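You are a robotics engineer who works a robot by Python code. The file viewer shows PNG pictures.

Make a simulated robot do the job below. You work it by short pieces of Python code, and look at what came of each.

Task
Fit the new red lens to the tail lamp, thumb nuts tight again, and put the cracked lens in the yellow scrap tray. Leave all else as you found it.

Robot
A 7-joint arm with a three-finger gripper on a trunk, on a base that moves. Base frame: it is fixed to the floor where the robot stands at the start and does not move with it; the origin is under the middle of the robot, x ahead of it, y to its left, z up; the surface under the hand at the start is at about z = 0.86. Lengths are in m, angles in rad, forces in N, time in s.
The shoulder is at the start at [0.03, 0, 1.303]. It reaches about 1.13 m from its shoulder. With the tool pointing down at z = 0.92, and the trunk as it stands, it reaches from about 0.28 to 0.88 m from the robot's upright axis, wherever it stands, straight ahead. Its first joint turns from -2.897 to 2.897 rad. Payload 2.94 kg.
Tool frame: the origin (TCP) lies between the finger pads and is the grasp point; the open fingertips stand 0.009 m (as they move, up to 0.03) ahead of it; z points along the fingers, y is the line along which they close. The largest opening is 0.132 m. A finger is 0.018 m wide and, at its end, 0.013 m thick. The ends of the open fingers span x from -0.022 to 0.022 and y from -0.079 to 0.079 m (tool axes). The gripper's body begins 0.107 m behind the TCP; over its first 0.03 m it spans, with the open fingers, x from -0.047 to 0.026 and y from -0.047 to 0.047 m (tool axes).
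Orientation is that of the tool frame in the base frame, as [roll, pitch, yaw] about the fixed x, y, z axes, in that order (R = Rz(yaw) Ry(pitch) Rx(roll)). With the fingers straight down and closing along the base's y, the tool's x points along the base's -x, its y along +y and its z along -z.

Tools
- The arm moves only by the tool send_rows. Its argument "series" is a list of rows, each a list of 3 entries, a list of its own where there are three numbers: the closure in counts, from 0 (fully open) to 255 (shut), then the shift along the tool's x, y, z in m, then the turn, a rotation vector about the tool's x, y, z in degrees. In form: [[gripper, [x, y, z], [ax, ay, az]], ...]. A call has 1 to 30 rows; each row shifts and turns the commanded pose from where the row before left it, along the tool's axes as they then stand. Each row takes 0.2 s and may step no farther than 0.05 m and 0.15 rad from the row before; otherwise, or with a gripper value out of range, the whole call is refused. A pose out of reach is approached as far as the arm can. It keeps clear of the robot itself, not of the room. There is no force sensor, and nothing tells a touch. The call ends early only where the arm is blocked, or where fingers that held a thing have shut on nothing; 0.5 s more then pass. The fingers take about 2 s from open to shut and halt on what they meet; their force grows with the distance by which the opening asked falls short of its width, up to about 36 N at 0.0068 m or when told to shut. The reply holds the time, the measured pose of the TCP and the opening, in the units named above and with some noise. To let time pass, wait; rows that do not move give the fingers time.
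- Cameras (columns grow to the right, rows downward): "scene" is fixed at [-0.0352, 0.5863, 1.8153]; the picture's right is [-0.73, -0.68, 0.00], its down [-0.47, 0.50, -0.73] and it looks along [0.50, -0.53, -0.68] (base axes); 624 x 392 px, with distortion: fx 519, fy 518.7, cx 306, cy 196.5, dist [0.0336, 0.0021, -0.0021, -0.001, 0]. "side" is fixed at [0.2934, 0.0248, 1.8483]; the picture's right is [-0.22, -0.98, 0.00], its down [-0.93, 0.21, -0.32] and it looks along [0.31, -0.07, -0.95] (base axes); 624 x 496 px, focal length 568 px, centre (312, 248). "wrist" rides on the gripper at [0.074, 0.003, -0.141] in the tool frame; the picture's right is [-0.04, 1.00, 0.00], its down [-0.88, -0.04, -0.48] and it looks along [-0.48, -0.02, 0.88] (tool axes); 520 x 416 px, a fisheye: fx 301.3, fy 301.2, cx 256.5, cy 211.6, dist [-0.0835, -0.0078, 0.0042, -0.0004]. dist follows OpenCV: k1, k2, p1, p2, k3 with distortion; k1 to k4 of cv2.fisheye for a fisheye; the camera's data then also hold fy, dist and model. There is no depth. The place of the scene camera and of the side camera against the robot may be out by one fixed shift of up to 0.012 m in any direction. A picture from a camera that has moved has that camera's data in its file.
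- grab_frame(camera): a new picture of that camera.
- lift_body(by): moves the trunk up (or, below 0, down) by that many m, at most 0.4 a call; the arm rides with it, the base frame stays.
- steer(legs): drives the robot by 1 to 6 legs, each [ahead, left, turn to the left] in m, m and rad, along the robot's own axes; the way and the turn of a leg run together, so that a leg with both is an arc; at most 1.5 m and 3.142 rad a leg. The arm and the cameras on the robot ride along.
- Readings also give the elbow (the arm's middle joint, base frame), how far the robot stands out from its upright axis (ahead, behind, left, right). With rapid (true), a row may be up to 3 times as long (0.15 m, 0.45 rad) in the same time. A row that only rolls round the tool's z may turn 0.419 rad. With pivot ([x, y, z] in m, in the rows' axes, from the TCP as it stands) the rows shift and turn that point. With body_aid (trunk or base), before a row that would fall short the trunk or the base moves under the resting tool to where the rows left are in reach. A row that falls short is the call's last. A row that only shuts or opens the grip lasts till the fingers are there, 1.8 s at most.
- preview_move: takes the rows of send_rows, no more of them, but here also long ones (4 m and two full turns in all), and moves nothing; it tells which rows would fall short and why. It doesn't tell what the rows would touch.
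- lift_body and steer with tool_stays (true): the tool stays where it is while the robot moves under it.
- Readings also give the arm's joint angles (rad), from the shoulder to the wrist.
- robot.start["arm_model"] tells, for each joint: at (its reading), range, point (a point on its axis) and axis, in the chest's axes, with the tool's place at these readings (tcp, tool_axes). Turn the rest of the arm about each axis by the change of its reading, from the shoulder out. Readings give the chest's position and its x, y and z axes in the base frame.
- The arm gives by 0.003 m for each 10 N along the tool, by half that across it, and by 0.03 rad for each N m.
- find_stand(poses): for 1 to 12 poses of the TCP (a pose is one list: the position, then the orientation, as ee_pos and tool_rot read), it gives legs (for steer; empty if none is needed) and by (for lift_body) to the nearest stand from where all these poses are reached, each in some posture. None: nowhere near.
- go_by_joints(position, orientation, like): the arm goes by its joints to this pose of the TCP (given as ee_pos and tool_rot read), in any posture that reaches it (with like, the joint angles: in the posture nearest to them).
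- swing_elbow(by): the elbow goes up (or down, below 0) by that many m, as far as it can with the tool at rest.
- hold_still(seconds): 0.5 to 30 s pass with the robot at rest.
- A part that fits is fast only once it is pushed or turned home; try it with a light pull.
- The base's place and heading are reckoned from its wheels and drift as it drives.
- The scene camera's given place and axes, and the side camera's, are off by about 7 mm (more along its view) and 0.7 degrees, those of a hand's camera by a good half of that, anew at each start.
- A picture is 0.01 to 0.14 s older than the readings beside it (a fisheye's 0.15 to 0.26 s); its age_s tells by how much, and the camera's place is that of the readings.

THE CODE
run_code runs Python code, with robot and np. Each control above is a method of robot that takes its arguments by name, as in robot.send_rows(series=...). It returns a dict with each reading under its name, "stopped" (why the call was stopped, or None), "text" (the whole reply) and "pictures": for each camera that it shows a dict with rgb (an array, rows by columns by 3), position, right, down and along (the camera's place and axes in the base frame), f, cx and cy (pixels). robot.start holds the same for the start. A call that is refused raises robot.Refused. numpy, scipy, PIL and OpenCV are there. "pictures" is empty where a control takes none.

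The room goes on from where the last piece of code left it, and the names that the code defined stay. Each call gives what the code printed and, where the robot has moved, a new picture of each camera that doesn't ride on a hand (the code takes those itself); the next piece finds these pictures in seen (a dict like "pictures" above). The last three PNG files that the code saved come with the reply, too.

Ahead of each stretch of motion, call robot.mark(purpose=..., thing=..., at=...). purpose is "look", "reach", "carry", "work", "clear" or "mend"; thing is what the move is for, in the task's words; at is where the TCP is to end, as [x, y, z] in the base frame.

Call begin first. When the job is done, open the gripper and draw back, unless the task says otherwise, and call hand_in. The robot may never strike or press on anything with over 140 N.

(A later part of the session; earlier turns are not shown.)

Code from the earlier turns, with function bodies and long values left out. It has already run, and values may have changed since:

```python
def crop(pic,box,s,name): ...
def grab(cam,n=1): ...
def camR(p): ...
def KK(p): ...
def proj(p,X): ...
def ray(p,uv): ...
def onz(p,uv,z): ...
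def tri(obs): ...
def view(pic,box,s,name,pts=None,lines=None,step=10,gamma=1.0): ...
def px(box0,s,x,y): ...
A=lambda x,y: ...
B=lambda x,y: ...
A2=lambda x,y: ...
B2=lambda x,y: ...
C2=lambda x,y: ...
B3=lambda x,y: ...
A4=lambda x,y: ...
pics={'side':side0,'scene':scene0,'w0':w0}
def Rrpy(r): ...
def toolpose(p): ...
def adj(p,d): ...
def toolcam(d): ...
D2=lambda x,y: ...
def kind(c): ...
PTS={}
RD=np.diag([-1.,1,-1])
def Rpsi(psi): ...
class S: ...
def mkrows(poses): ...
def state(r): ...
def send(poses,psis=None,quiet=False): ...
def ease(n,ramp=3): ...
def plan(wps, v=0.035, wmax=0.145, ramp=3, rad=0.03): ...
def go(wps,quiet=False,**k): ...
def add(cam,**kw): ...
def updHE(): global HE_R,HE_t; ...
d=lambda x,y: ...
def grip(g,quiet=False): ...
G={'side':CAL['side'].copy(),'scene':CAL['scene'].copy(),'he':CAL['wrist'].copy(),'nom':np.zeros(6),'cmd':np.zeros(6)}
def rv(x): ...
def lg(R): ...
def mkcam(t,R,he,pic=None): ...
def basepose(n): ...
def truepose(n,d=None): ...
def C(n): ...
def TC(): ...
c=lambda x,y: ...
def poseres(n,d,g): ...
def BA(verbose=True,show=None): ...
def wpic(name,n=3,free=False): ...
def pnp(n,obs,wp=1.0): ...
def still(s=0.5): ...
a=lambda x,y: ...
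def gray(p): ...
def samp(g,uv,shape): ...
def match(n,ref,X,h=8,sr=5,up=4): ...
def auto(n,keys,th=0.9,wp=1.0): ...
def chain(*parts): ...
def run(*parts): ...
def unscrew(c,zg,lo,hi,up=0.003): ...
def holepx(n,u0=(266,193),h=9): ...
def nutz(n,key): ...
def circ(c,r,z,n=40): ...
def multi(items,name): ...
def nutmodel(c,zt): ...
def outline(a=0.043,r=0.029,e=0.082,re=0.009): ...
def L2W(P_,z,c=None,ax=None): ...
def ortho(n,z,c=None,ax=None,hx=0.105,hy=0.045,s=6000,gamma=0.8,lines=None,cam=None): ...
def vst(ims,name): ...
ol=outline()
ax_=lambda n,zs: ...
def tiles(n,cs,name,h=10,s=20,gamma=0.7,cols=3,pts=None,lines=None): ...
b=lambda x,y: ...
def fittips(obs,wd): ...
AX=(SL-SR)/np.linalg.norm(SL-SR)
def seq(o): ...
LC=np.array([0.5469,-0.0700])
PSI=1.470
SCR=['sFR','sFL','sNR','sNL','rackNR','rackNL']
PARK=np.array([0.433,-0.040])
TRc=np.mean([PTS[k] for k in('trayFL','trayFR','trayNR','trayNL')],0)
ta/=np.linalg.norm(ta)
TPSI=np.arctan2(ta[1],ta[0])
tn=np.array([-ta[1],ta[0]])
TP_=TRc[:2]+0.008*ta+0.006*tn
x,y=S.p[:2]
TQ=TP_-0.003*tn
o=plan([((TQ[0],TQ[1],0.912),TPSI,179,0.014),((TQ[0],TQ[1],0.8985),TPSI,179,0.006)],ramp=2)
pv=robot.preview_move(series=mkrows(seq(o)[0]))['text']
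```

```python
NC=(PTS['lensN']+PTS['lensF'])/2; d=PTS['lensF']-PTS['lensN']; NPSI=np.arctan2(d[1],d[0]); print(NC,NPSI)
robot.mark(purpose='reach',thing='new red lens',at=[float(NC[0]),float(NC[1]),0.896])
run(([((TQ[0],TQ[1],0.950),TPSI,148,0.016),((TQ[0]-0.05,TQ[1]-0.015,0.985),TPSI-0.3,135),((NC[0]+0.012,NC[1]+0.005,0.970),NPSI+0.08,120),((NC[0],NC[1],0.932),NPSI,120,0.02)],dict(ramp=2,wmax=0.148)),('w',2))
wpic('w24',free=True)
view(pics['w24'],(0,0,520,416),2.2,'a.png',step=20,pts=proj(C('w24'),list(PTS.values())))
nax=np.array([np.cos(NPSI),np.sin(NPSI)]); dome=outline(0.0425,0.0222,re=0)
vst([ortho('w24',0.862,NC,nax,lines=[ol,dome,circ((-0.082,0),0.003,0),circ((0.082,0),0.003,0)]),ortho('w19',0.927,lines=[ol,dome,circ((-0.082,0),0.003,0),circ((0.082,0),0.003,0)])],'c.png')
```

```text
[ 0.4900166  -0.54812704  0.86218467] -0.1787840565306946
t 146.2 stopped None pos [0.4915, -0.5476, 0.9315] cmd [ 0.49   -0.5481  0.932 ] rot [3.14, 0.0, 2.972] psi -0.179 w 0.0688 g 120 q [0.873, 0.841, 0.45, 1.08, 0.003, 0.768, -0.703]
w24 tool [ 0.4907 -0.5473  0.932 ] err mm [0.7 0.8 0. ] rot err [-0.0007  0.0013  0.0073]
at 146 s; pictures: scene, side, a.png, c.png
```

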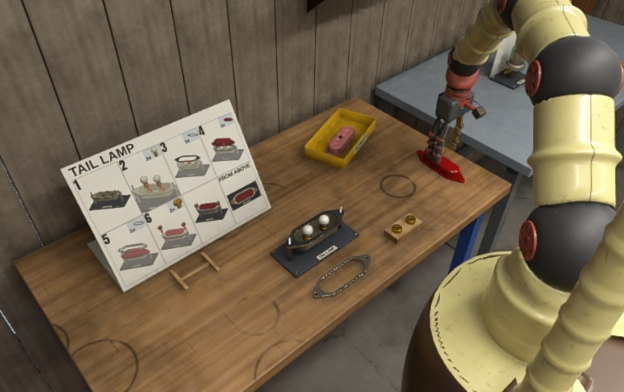

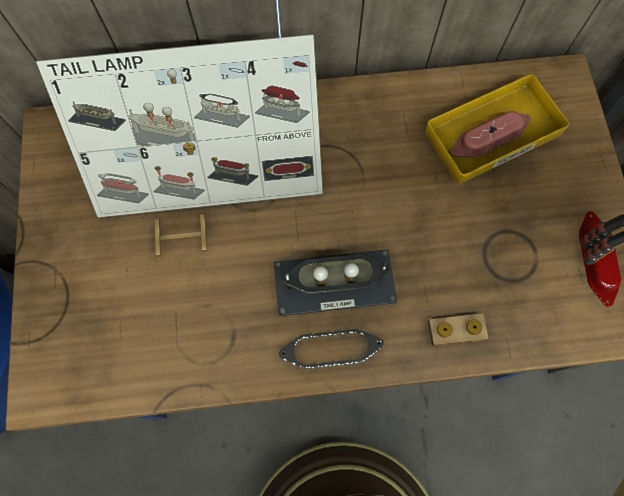

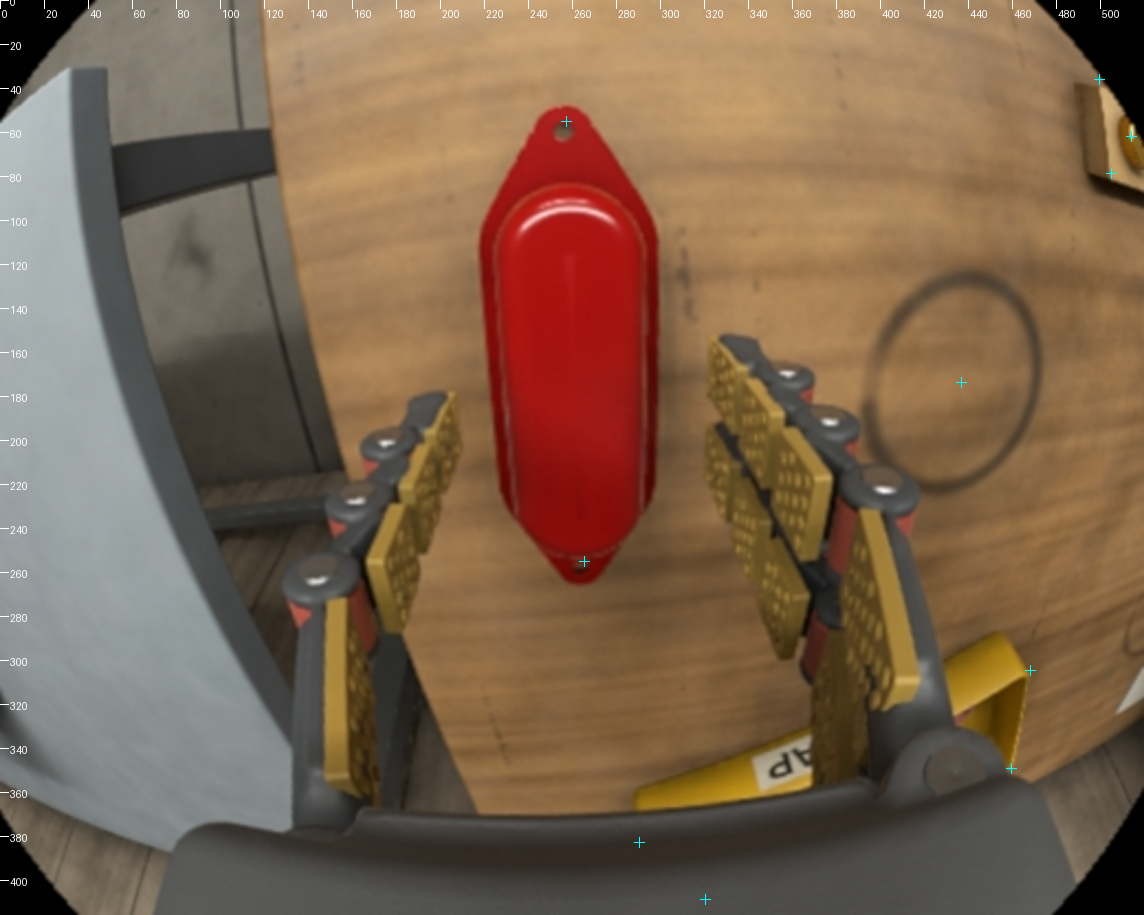

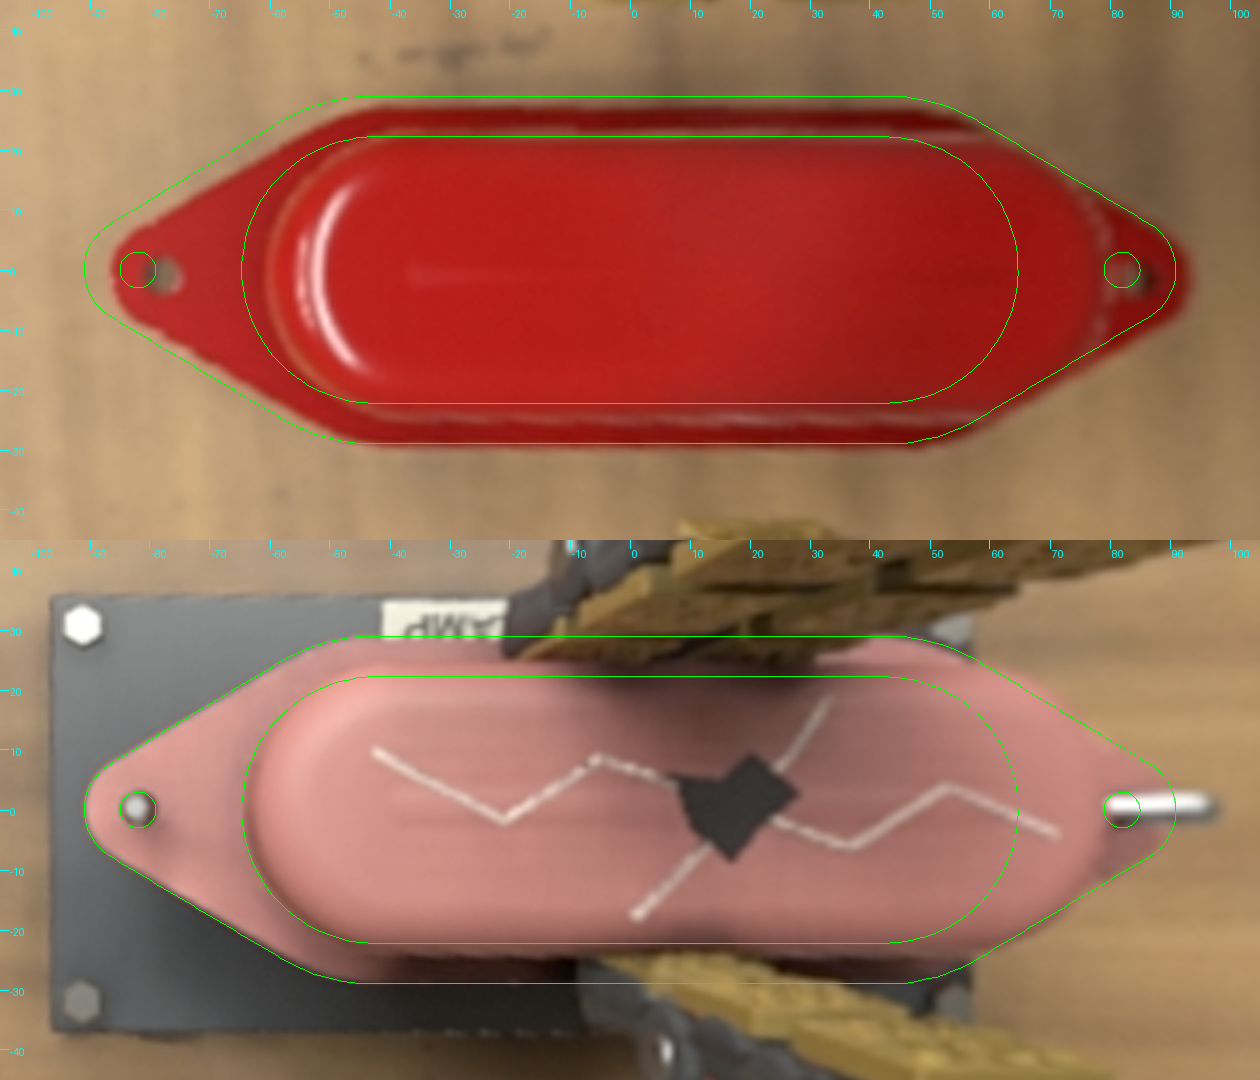

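```python
print(S.r['text'])
still(0.5)
wpic('w25',free=True)
vst([ortho('w24',0.862,NC,nax,lines=[ol,dome,circ((-0.082,0),0.003,0),circ((0.082,0),0.003,0)]),ortho('w25',0.862,NC,nax,lines=[ol,dome,circ((-0.082,0),0.003,0),circ((0.082,0),0.003,0)])],'c.png')
view(pics['w25'],(380,20,520,360),3.5,'a.png',step=20,pts=proj(C('w25'),list(PTS.values())))
```

```text
t: 146.2
ee_pos: [0.4915, -0.5476, 0.9315]
tool_rot: [3.14, 0.0, 2.972]
width: 0.0688
joint angles: [0.873, 0.841, 0.45, 1.08, 0.003, 0.768, -0.703]
elbow: [0.2821, -0.303, 1.4735]
joints allow a turn about the tool's z of: [3.665, -2.269]
trunk travel left (down, up): [-0.366, 0.174]
robot x, y, heading: [0.0028, 0.0019, -0.005]
stands out: [0.557, 0.27, 0.27, 0.615]
chest position: [0.0065, -0.0049, 1.3023]
chest axes: [[1.0, 0.0, -0.0045], [0.0, 1.0, 0.0038], [0.0045, -0.0038, 1.0]]
t 146.7 stopped None pos [0.4911, -0.5474, 0.9317] cmd [ 0.49   -0.5481  0.932 ] rot [3.14, 0.002, 2.97] psi -0.179 w 0.0688 g 120 q [0.873, 0.841, 0.45, 1.08, 0.003, 0.766, -0.705]
w25 tool [ 0.4907 -0.5471  0.9319] err mm [ 0.7  1.1 -0.1] rot err [-0.0012 -0.0006  0.0064]
at 147 s; pictures: scene, side, c.png, a.png
```

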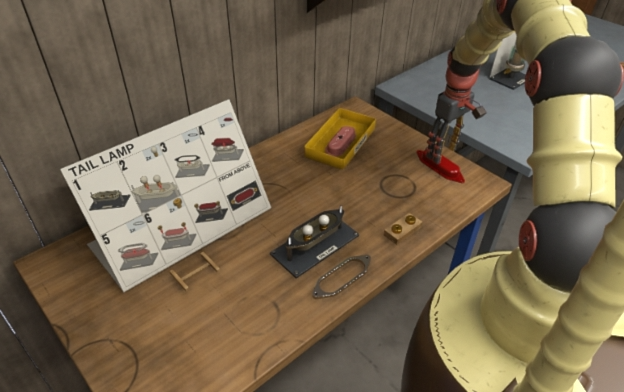

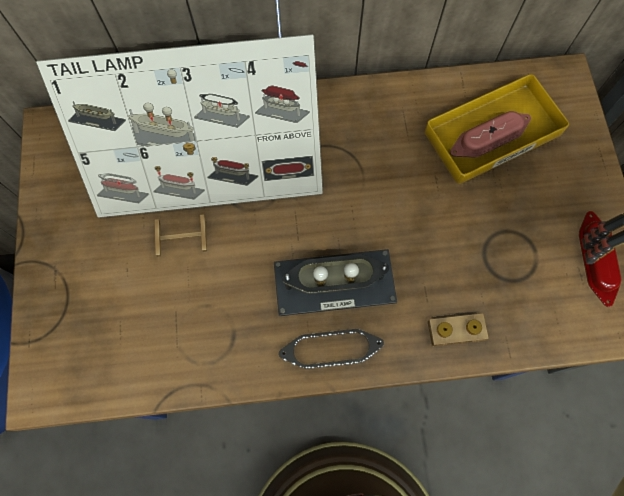

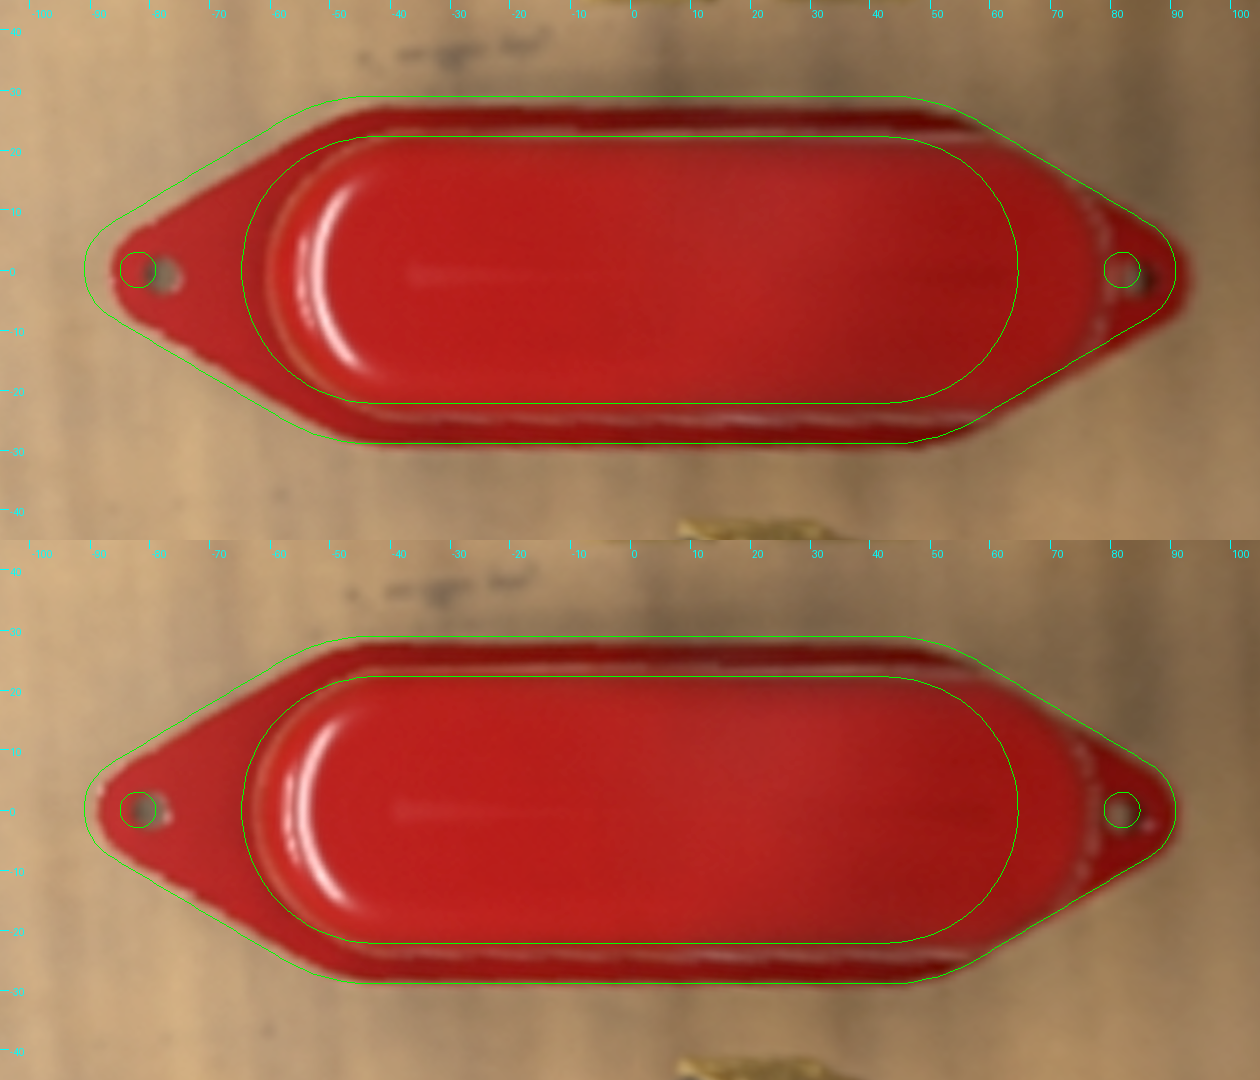

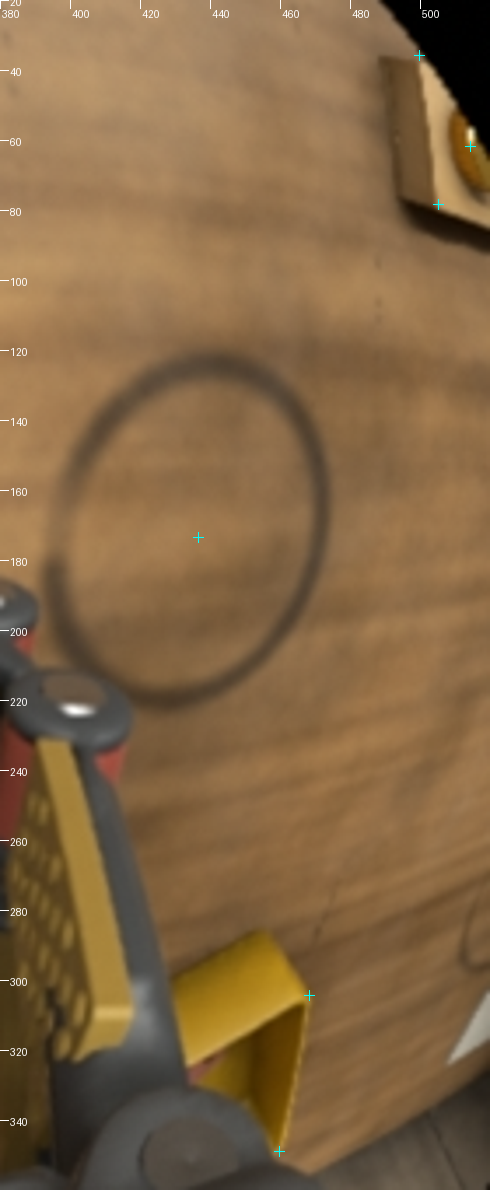

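```python
nay=np.array([-nax[1],nax[0]]); tgt=NC[:2]+0.0016*nax-0.0005*nay-np.array([0.0007,0.0011])
run(([((tgt[0],tgt[1],0.8950),NPSI-0.004,120)],dict(v=0.012,ramp=2)),('g',180),('w',2))
wpic('w26')
def intool(n,zt,lines):
    # ortho view in tool axes: picture's x = -tool x, y = tool y
    cam=mkcam(np.zeros(3),RD,G['he']); return ortho(n,-zt,np.zeros(2),np.array([1.,0]),lines=lines,cam=cam)
LN=[ol,dome,circ((-0.082,0),0.003,0),circ((0.082,0),0.003,0)]
vst([intool('w26',0.0331,LN),intool('w20',0.0331,LN)],'c.png')
multi([(pics['w26'],(190,25,340,315),4,dict(gamma=0.7,step=20)),(pics['w20'],(190,25,340,315),4,dict(gamma=0.8,step=20))],'a.png')
```

```text
t 149.7 stopped None pos [0.4931, -0.5505, 0.895] cmd [ 0.4908 -0.55    0.895 ] rot [-3.141, 0.004, 2.96] psi -0.183 w 0.0444 g 180 q [0.874, 0.908, 0.456, 1.042, 0.005, 0.73, -0.696]
w26 tool [ 0.4926 -0.5496  0.8952] err mm [1.7 0.4 0.2] rot err [-0.0041 -0.0039  0.0014]
at 150 s; pictures: scene, side, c.png, a.png
```

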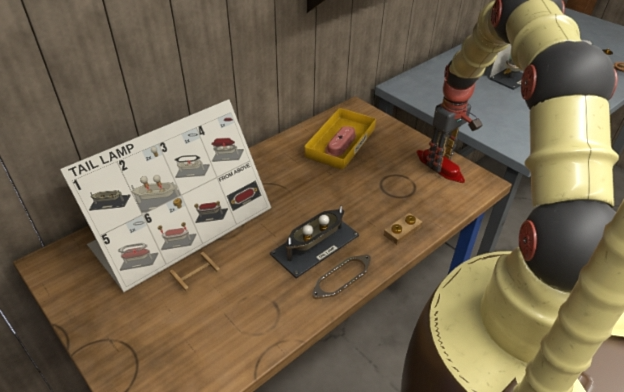

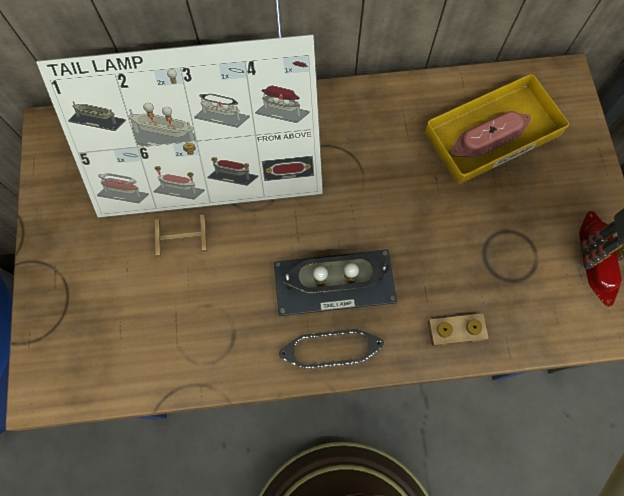

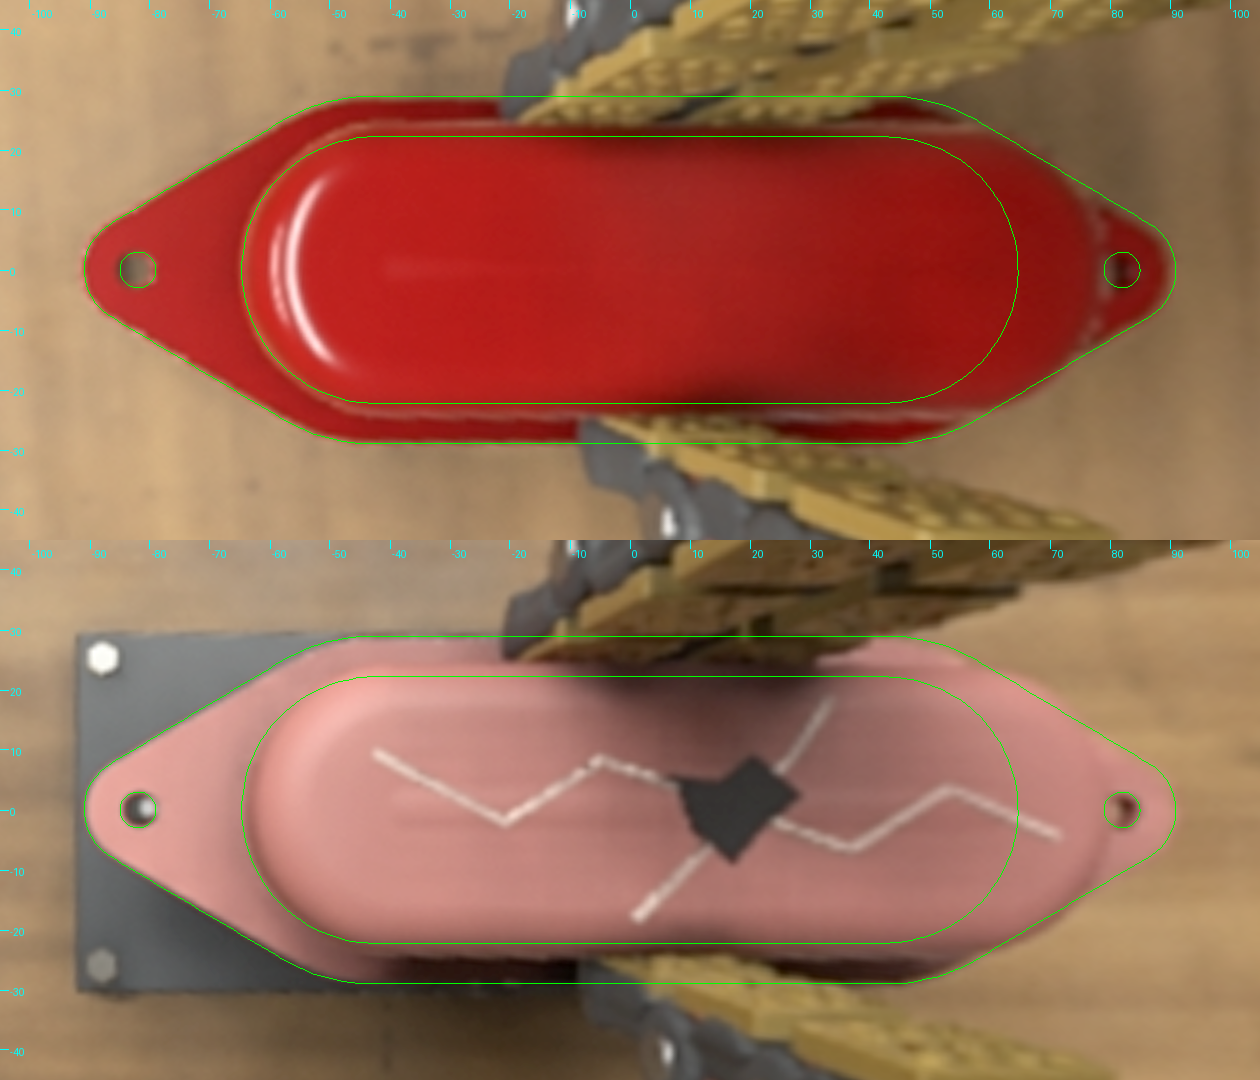

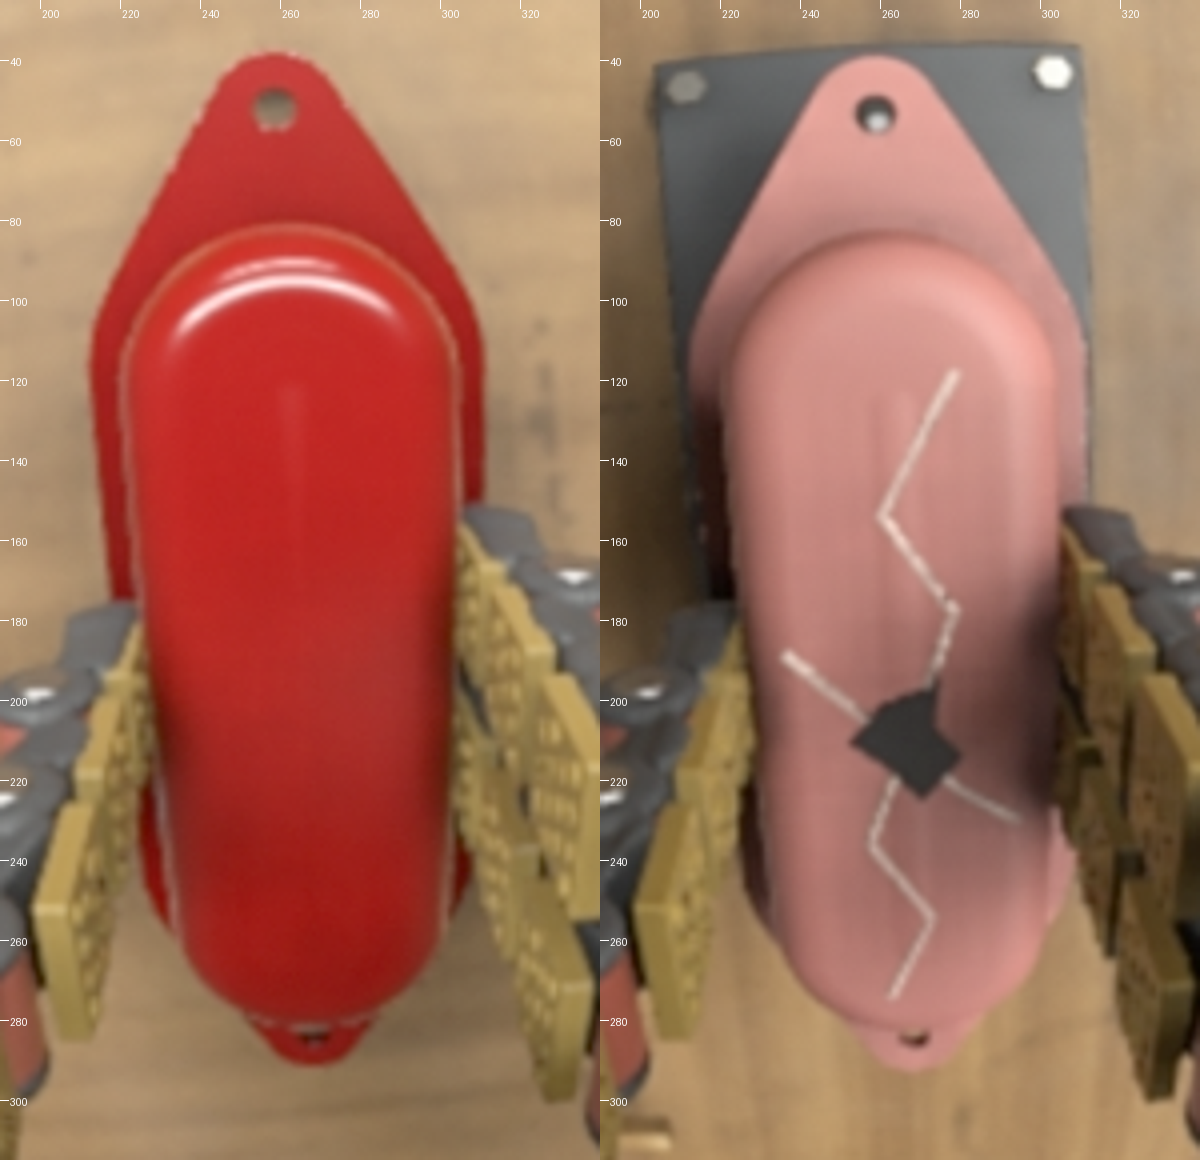

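```python
robot.mark(purpose='carry',thing='new red lens',at=[0.547,-0.070,0.960])
x,y=S.p[:2]; cx,cy=0.5472,-0.0700
run(([((x,y,0.925),S.psi,180,0.012),((x+0.005,y+0.05,0.985),S.psi+0.25,180),((cx-0.012,cy-0.13,1.022),PSI-0.12,180),((cx,cy-0.008,1.018),PSI,180,0.028),((cx,cy,1.002),PSI,180,0.012),((cx,cy,0.985),PSI,180,0.008)],dict(ramp=2,wmax=0.148,v=0.04)),('w',3))
wpic('w27',free=True); t,R=auto('w27',SCR,th=0.85)
def report(n,zt,dx=0):
    t,R=truepose(n)
    for s,st in((1,LC-0.082*AX),(-1,LC+0.082*AX)):
        h=t+R@np.array([s*0.082+dx,0,zt]); print('hole - stud mm',((h[:2]-st)*1000).round(2),'z',h[2].round(4))
report('w27',0.037,0.0004); report('w19',0.037,-0.0001)
multi([(pics['w27'],(190,25,340,315),4,dict(gamma=0.7,step=20)),(pics['w27'],(238,33,278,73),15,dict(gamma=0.7,step=10))],'a.png')
vst([intool('w27',0.0331,LN)],'b.png')
pics['scene5']=grab('scene',4); view(pics['scene5'],(275,175,365,265),10,'c.png',gamma=0.7)
```

```text
t 155.6 stopped None pos [0.5462, -0.0696, 0.9851] cmd [ 0.5472 -0.07    0.985 ] rot [-3.141, 0.0, -1.67] psi 1.47 w 0.0444 g 180 q [0.136, 0.325, 0.679, 1.644, 0.002, 0.489, -1.609]
w27 tool [ 0.5467 -0.0698  0.9852] err mm [-0.5  0.2  0.2] rot err [-0.0035  0.0005  0.0015]
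['sFR', 'sNR', 'rackNR', 'rackNL']
w27 pnp [ 0.547  -0.0693  0.9853] true-cmd [-0.2  0.7  0.3] [-0.0029  0.0002  0.0007] rms px 0.17 4
hole - stud mm [0.07 0.27] z 0.9483
hole - stud mm [0.   0.27] z 0.9483
hole - stud mm [-0.13 -0.02] z 0.9233
hole - stud mm [-0.38  0.01] z 0.9229
at 156 s; pictures: scene, side, a.png, b.png, c.png
```

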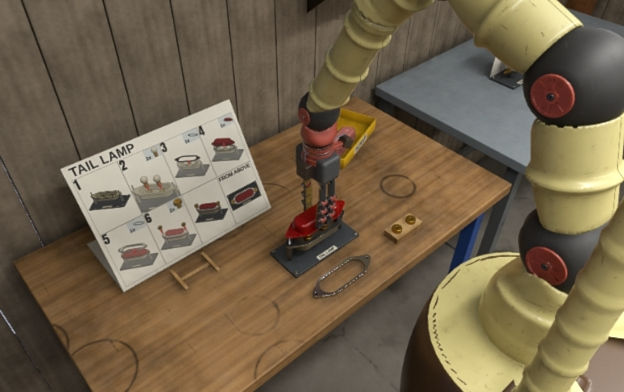

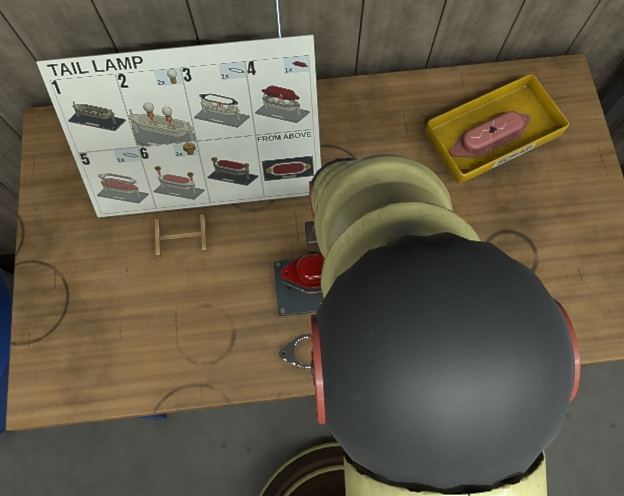

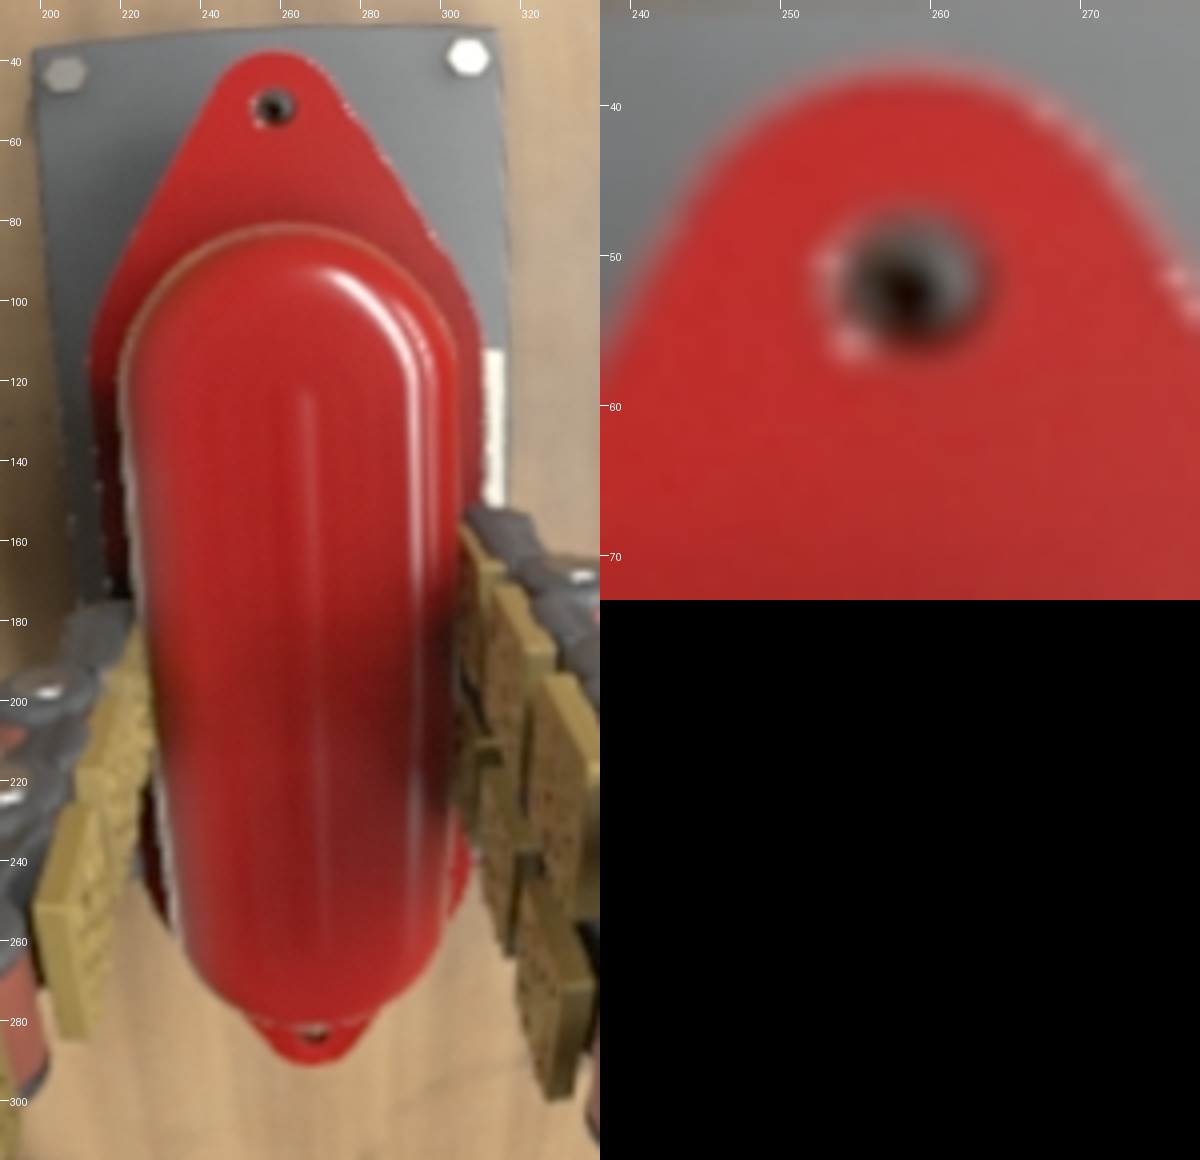

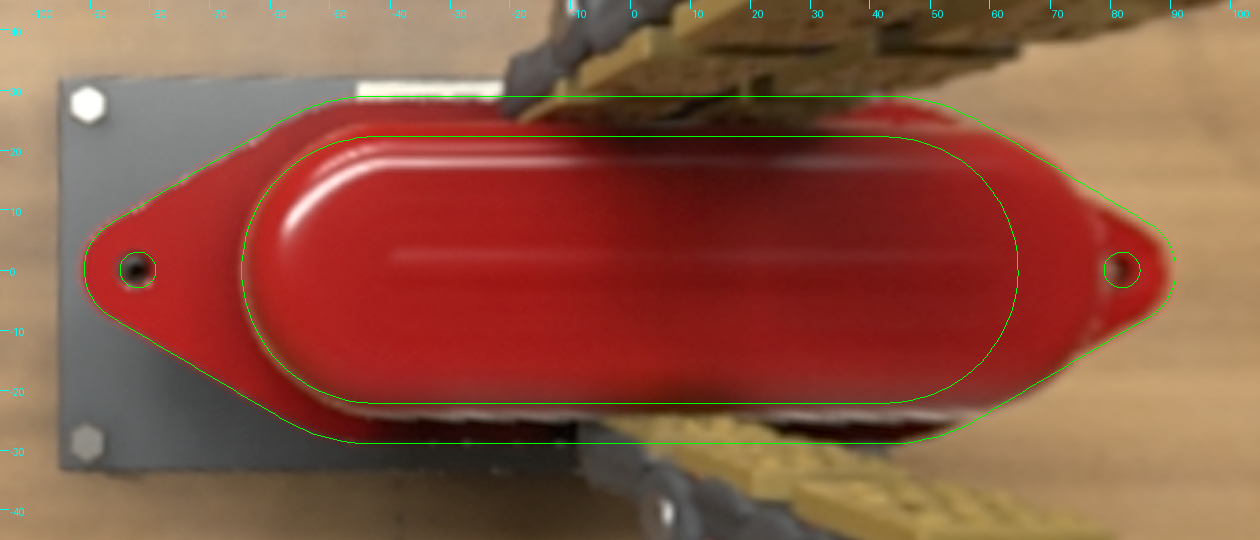

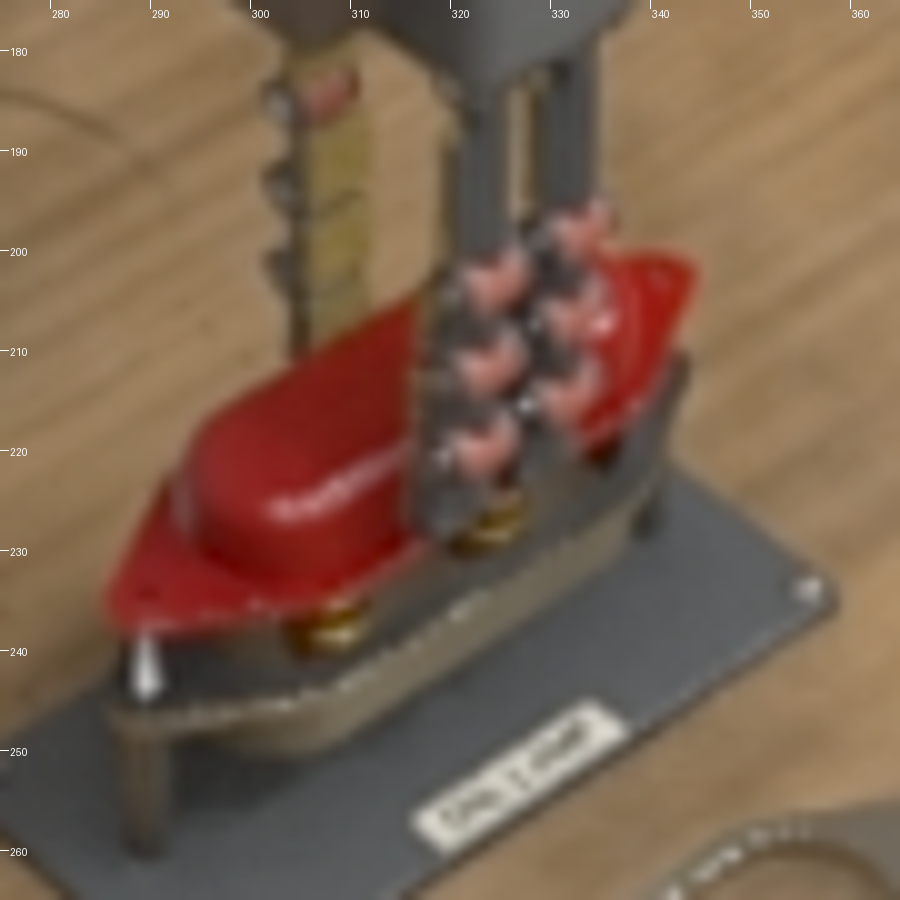

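```python
run(([((cx,cy-0.0001,0.971),PSI,180,0.003)],dict(ramp=1)),('w',1))
wpic('w28',free=True); t,R=auto('w28',SCR,th=0.85); report('w28',0.037,0.0004)
def farend(n):
    im=pics[n]['rgb'].astype(float)[284:305,262:264]; red=(im[...,0]>2.2*im[...,1]).mean(1); return 284+red.sum()
print(farend('w27'),farend('w28')); last='w28'
if t[2]<0.9725 and abs(farend('w27')-farend('w28'))<1.6:
    run(([((cx,cy-0.0001,0.9592),PSI,180,0.004)],dict(ramp=2)),('w',2))
    wpic('w29'); t,R=auto('w29',SCR,th=0.85); report('w29',0.037,0.0004); last='w29'
multi([(pics['w28'],(190,25,340,315),4,dict(gamma=0.7,step=20)),(pics[last],(190,25,340,315),4,dict(gamma=0.7,step=20))],'a.png')
pics['scene5']=grab('scene',4); view(pics['scene5'],(275,175,365,265),10,'c.png',gamma=0.7)
```

```text
t 157.0 stopped None pos [0.5467, -0.0703, 0.9706] cmd [ 0.5472 -0.0701  0.971 ] rot [3.14, 0.0, -1.67] psi 1.47 w 0.0444 g 180 q [0.136, 0.349, 0.689, 1.632, 0.002, 0.464, -1.609]
w28 tool [ 0.5463 -0.0695  0.9702] err mm [-0.9  0.6 -0.8] rot err [-0.0031  0.0006  0.0015]
['sFR', 'sNR', 'rackNR', 'rackNL']
w28 pnp [ 0.5463 -0.0698  0.971 ] true-cmd [-0.9  0.3  0. ] [-0.0021  0.0001  0.0011] rms px 0.24 4
hole - stud mm [-0.58 -0.22] z 0.9339
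hole - stud mm [-0.72 -0.21] z 0.9341
291.0 290.5
t 158.3 stopped None pos [0.5467, -0.0704, 0.9591] cmd [ 0.5472 -0.0701  0.9592] rot [-3.139, 0.004, -1.671] psi 1.47 w 0.0444 g 180 q [0.138, 0.368, 0.696, 1.621, 0.009, 0.449, -1.618]
w29 tool [ 0.5468 -0.0699  0.9595] err mm [-0.4  0.2  0.3] rot err [-0.0003 -0.002   0.0008]
['sFR', 'sNR', 'rackNR']
w29 pnp [ 0.5467 -0.0701  0.9593] true-cmd [-0.5 -0.   0.1] [-0.0011 -0.0017  0.0011] rms px 0.11 3
hole - stud mm [-0.09 -0.47] z 0.9221
hole - stud mm [-0.23 -0.46] z 0.9225
at 158 s; pictures: scene, side, a.png, c.png
```

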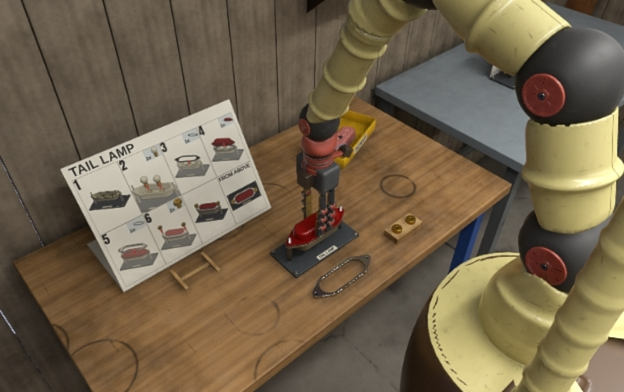

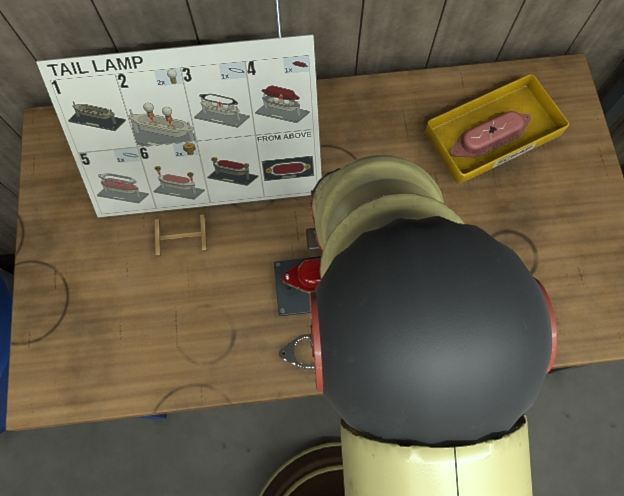

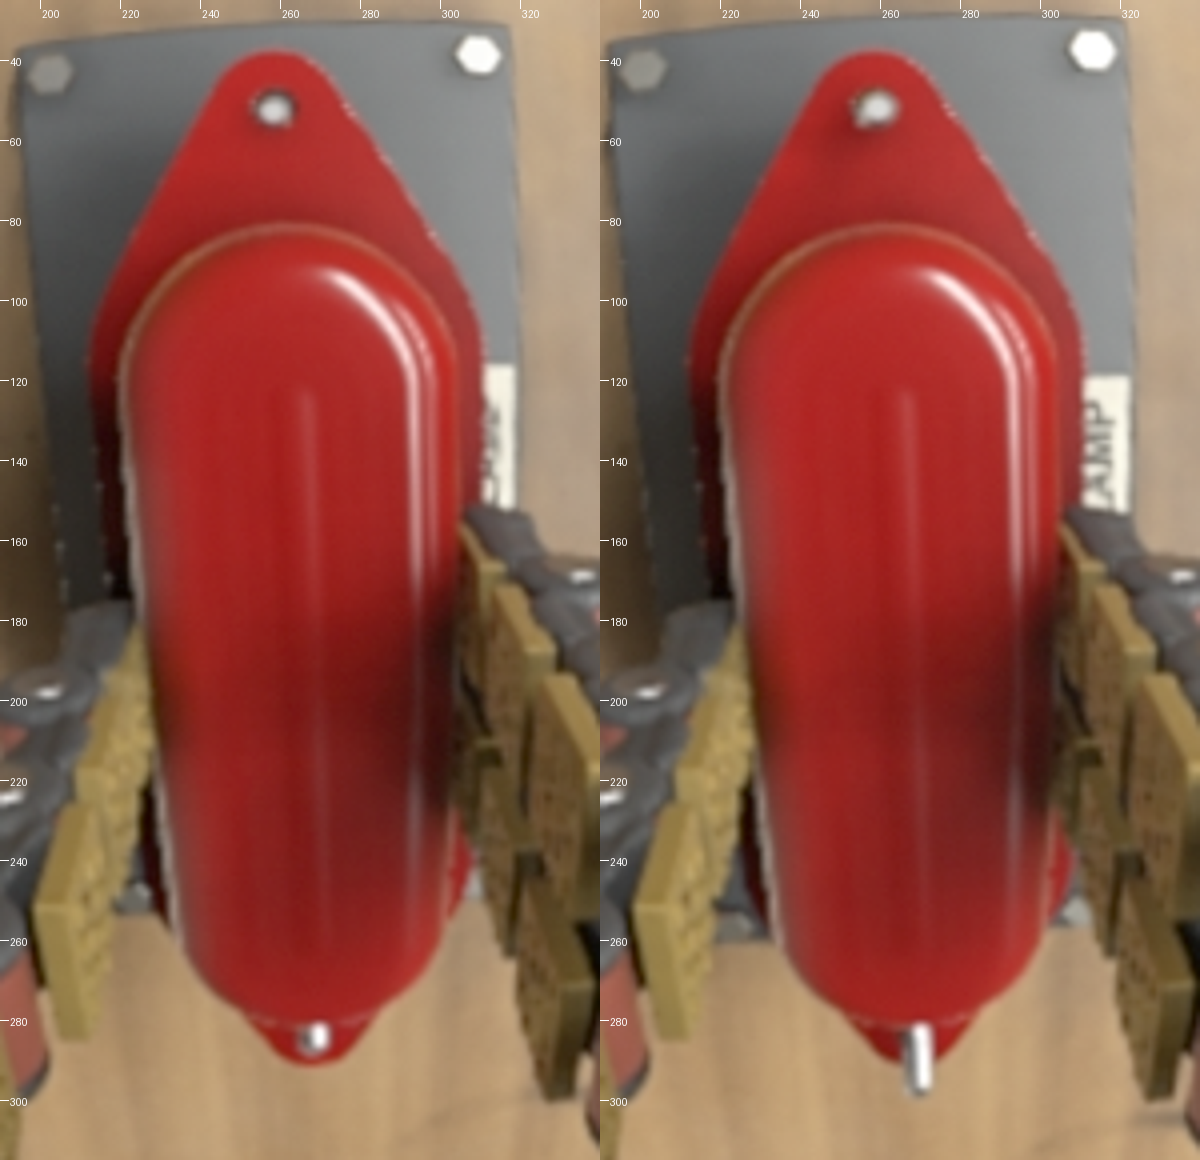

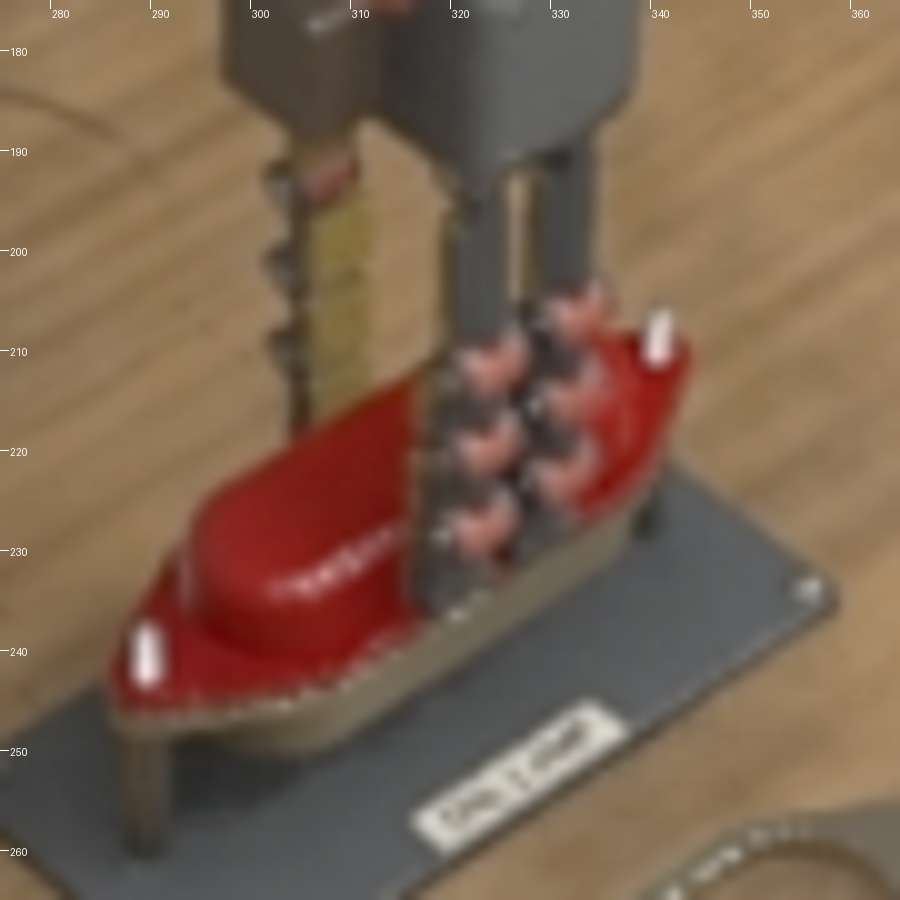

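```python
robot.mark(purpose='clear',thing='new red lens',at=[0.547,-0.070,0.995])
run(('g',112))
wpic('w30',free=True); t,R=auto('w30',SCR,th=0.85)
robot.mark(purpose='reach',thing='chrome rim of the tail lamp',at=[0.433,-0.040,0.8905])
run(([((cx,cy,0.992),PSI,112,0.014),((cx-0.02,cy+0.005,1.002),PSI,112),((0.475,-0.052,0.997),PSI,112),((PARK[0]+0.003,PARK[1],0.960),PSI,112),((PARK[0],PARK[1],0.908),PSI,112,0.024),((PARK[0],PARK[1],0.8903),PSI,112,0.009)],dict(ramp=2,v=0.03)),('w',2))
wpic('w31',free=True); t,R=auto('w31',SCR,th=0.85)
LB=[ol,outline(0.0425,0.023,re=0),circ((-0.082,0),0.003,0),circ((0.082,0),0.003,0)]
vst([intool('w15',0.0245,LB),intool('w31',0.0245,LB)],'b.png')
vst([ortho('w19',0.927,lines=LN),ortho('w30',0.927,lines=LN)],'c.png')
multi([(pics['w18'],(0,30,170,360),3.5,dict(gamma=0.7,step=20)),(pics['w31'],(0,30,170,360),3.5,dict(gamma=0.7,step=20))],'a.png')
```

```text
t 159.5 stopped None pos [0.5462, -0.0713, 0.9588] cmd [ 0.5472 -0.0701  0.9592] rot [-3.141, 0.002, -1.671] psi 1.47 w 0.0742 g 112 q [0.14, 0.37, 0.696, 1.621, 0.007, 0.449, -1.618]
w30 tool [ 0.5462 -0.0706  0.9588] err mm [-1.  -0.5 -0.4] rot err [-0.0011 -0.0001  0.001 ]
['sFR', 'sFL', 'sNR', 'sNL', 'rackNR']
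w30 pnp [ 0.5462 -0.0712  0.9591] true-cmd [-1.  -1.1 -0.1] [-0.0013 -0.0001  0.0013] rms px 0.29 5
t 162.5 stopped None pos [0.4315, -0.04, 0.8896] cmd [ 0.433  -0.04    0.8903] rot [-3.141, 0.002, -1.671] psi 1.47 w 0.0742 g 112 q [0.105, 0.311, 0.874, 1.794, 0.019, 0.157, -1.593]
w31 tool [ 0.4319 -0.04    0.8897] err mm [-1.1  0.  -0.6] rot err [-0.0007  0.0002  0.0007]
no landmarks
at 163 s; pictures: scene, side, b.png, c.png, a.png
```

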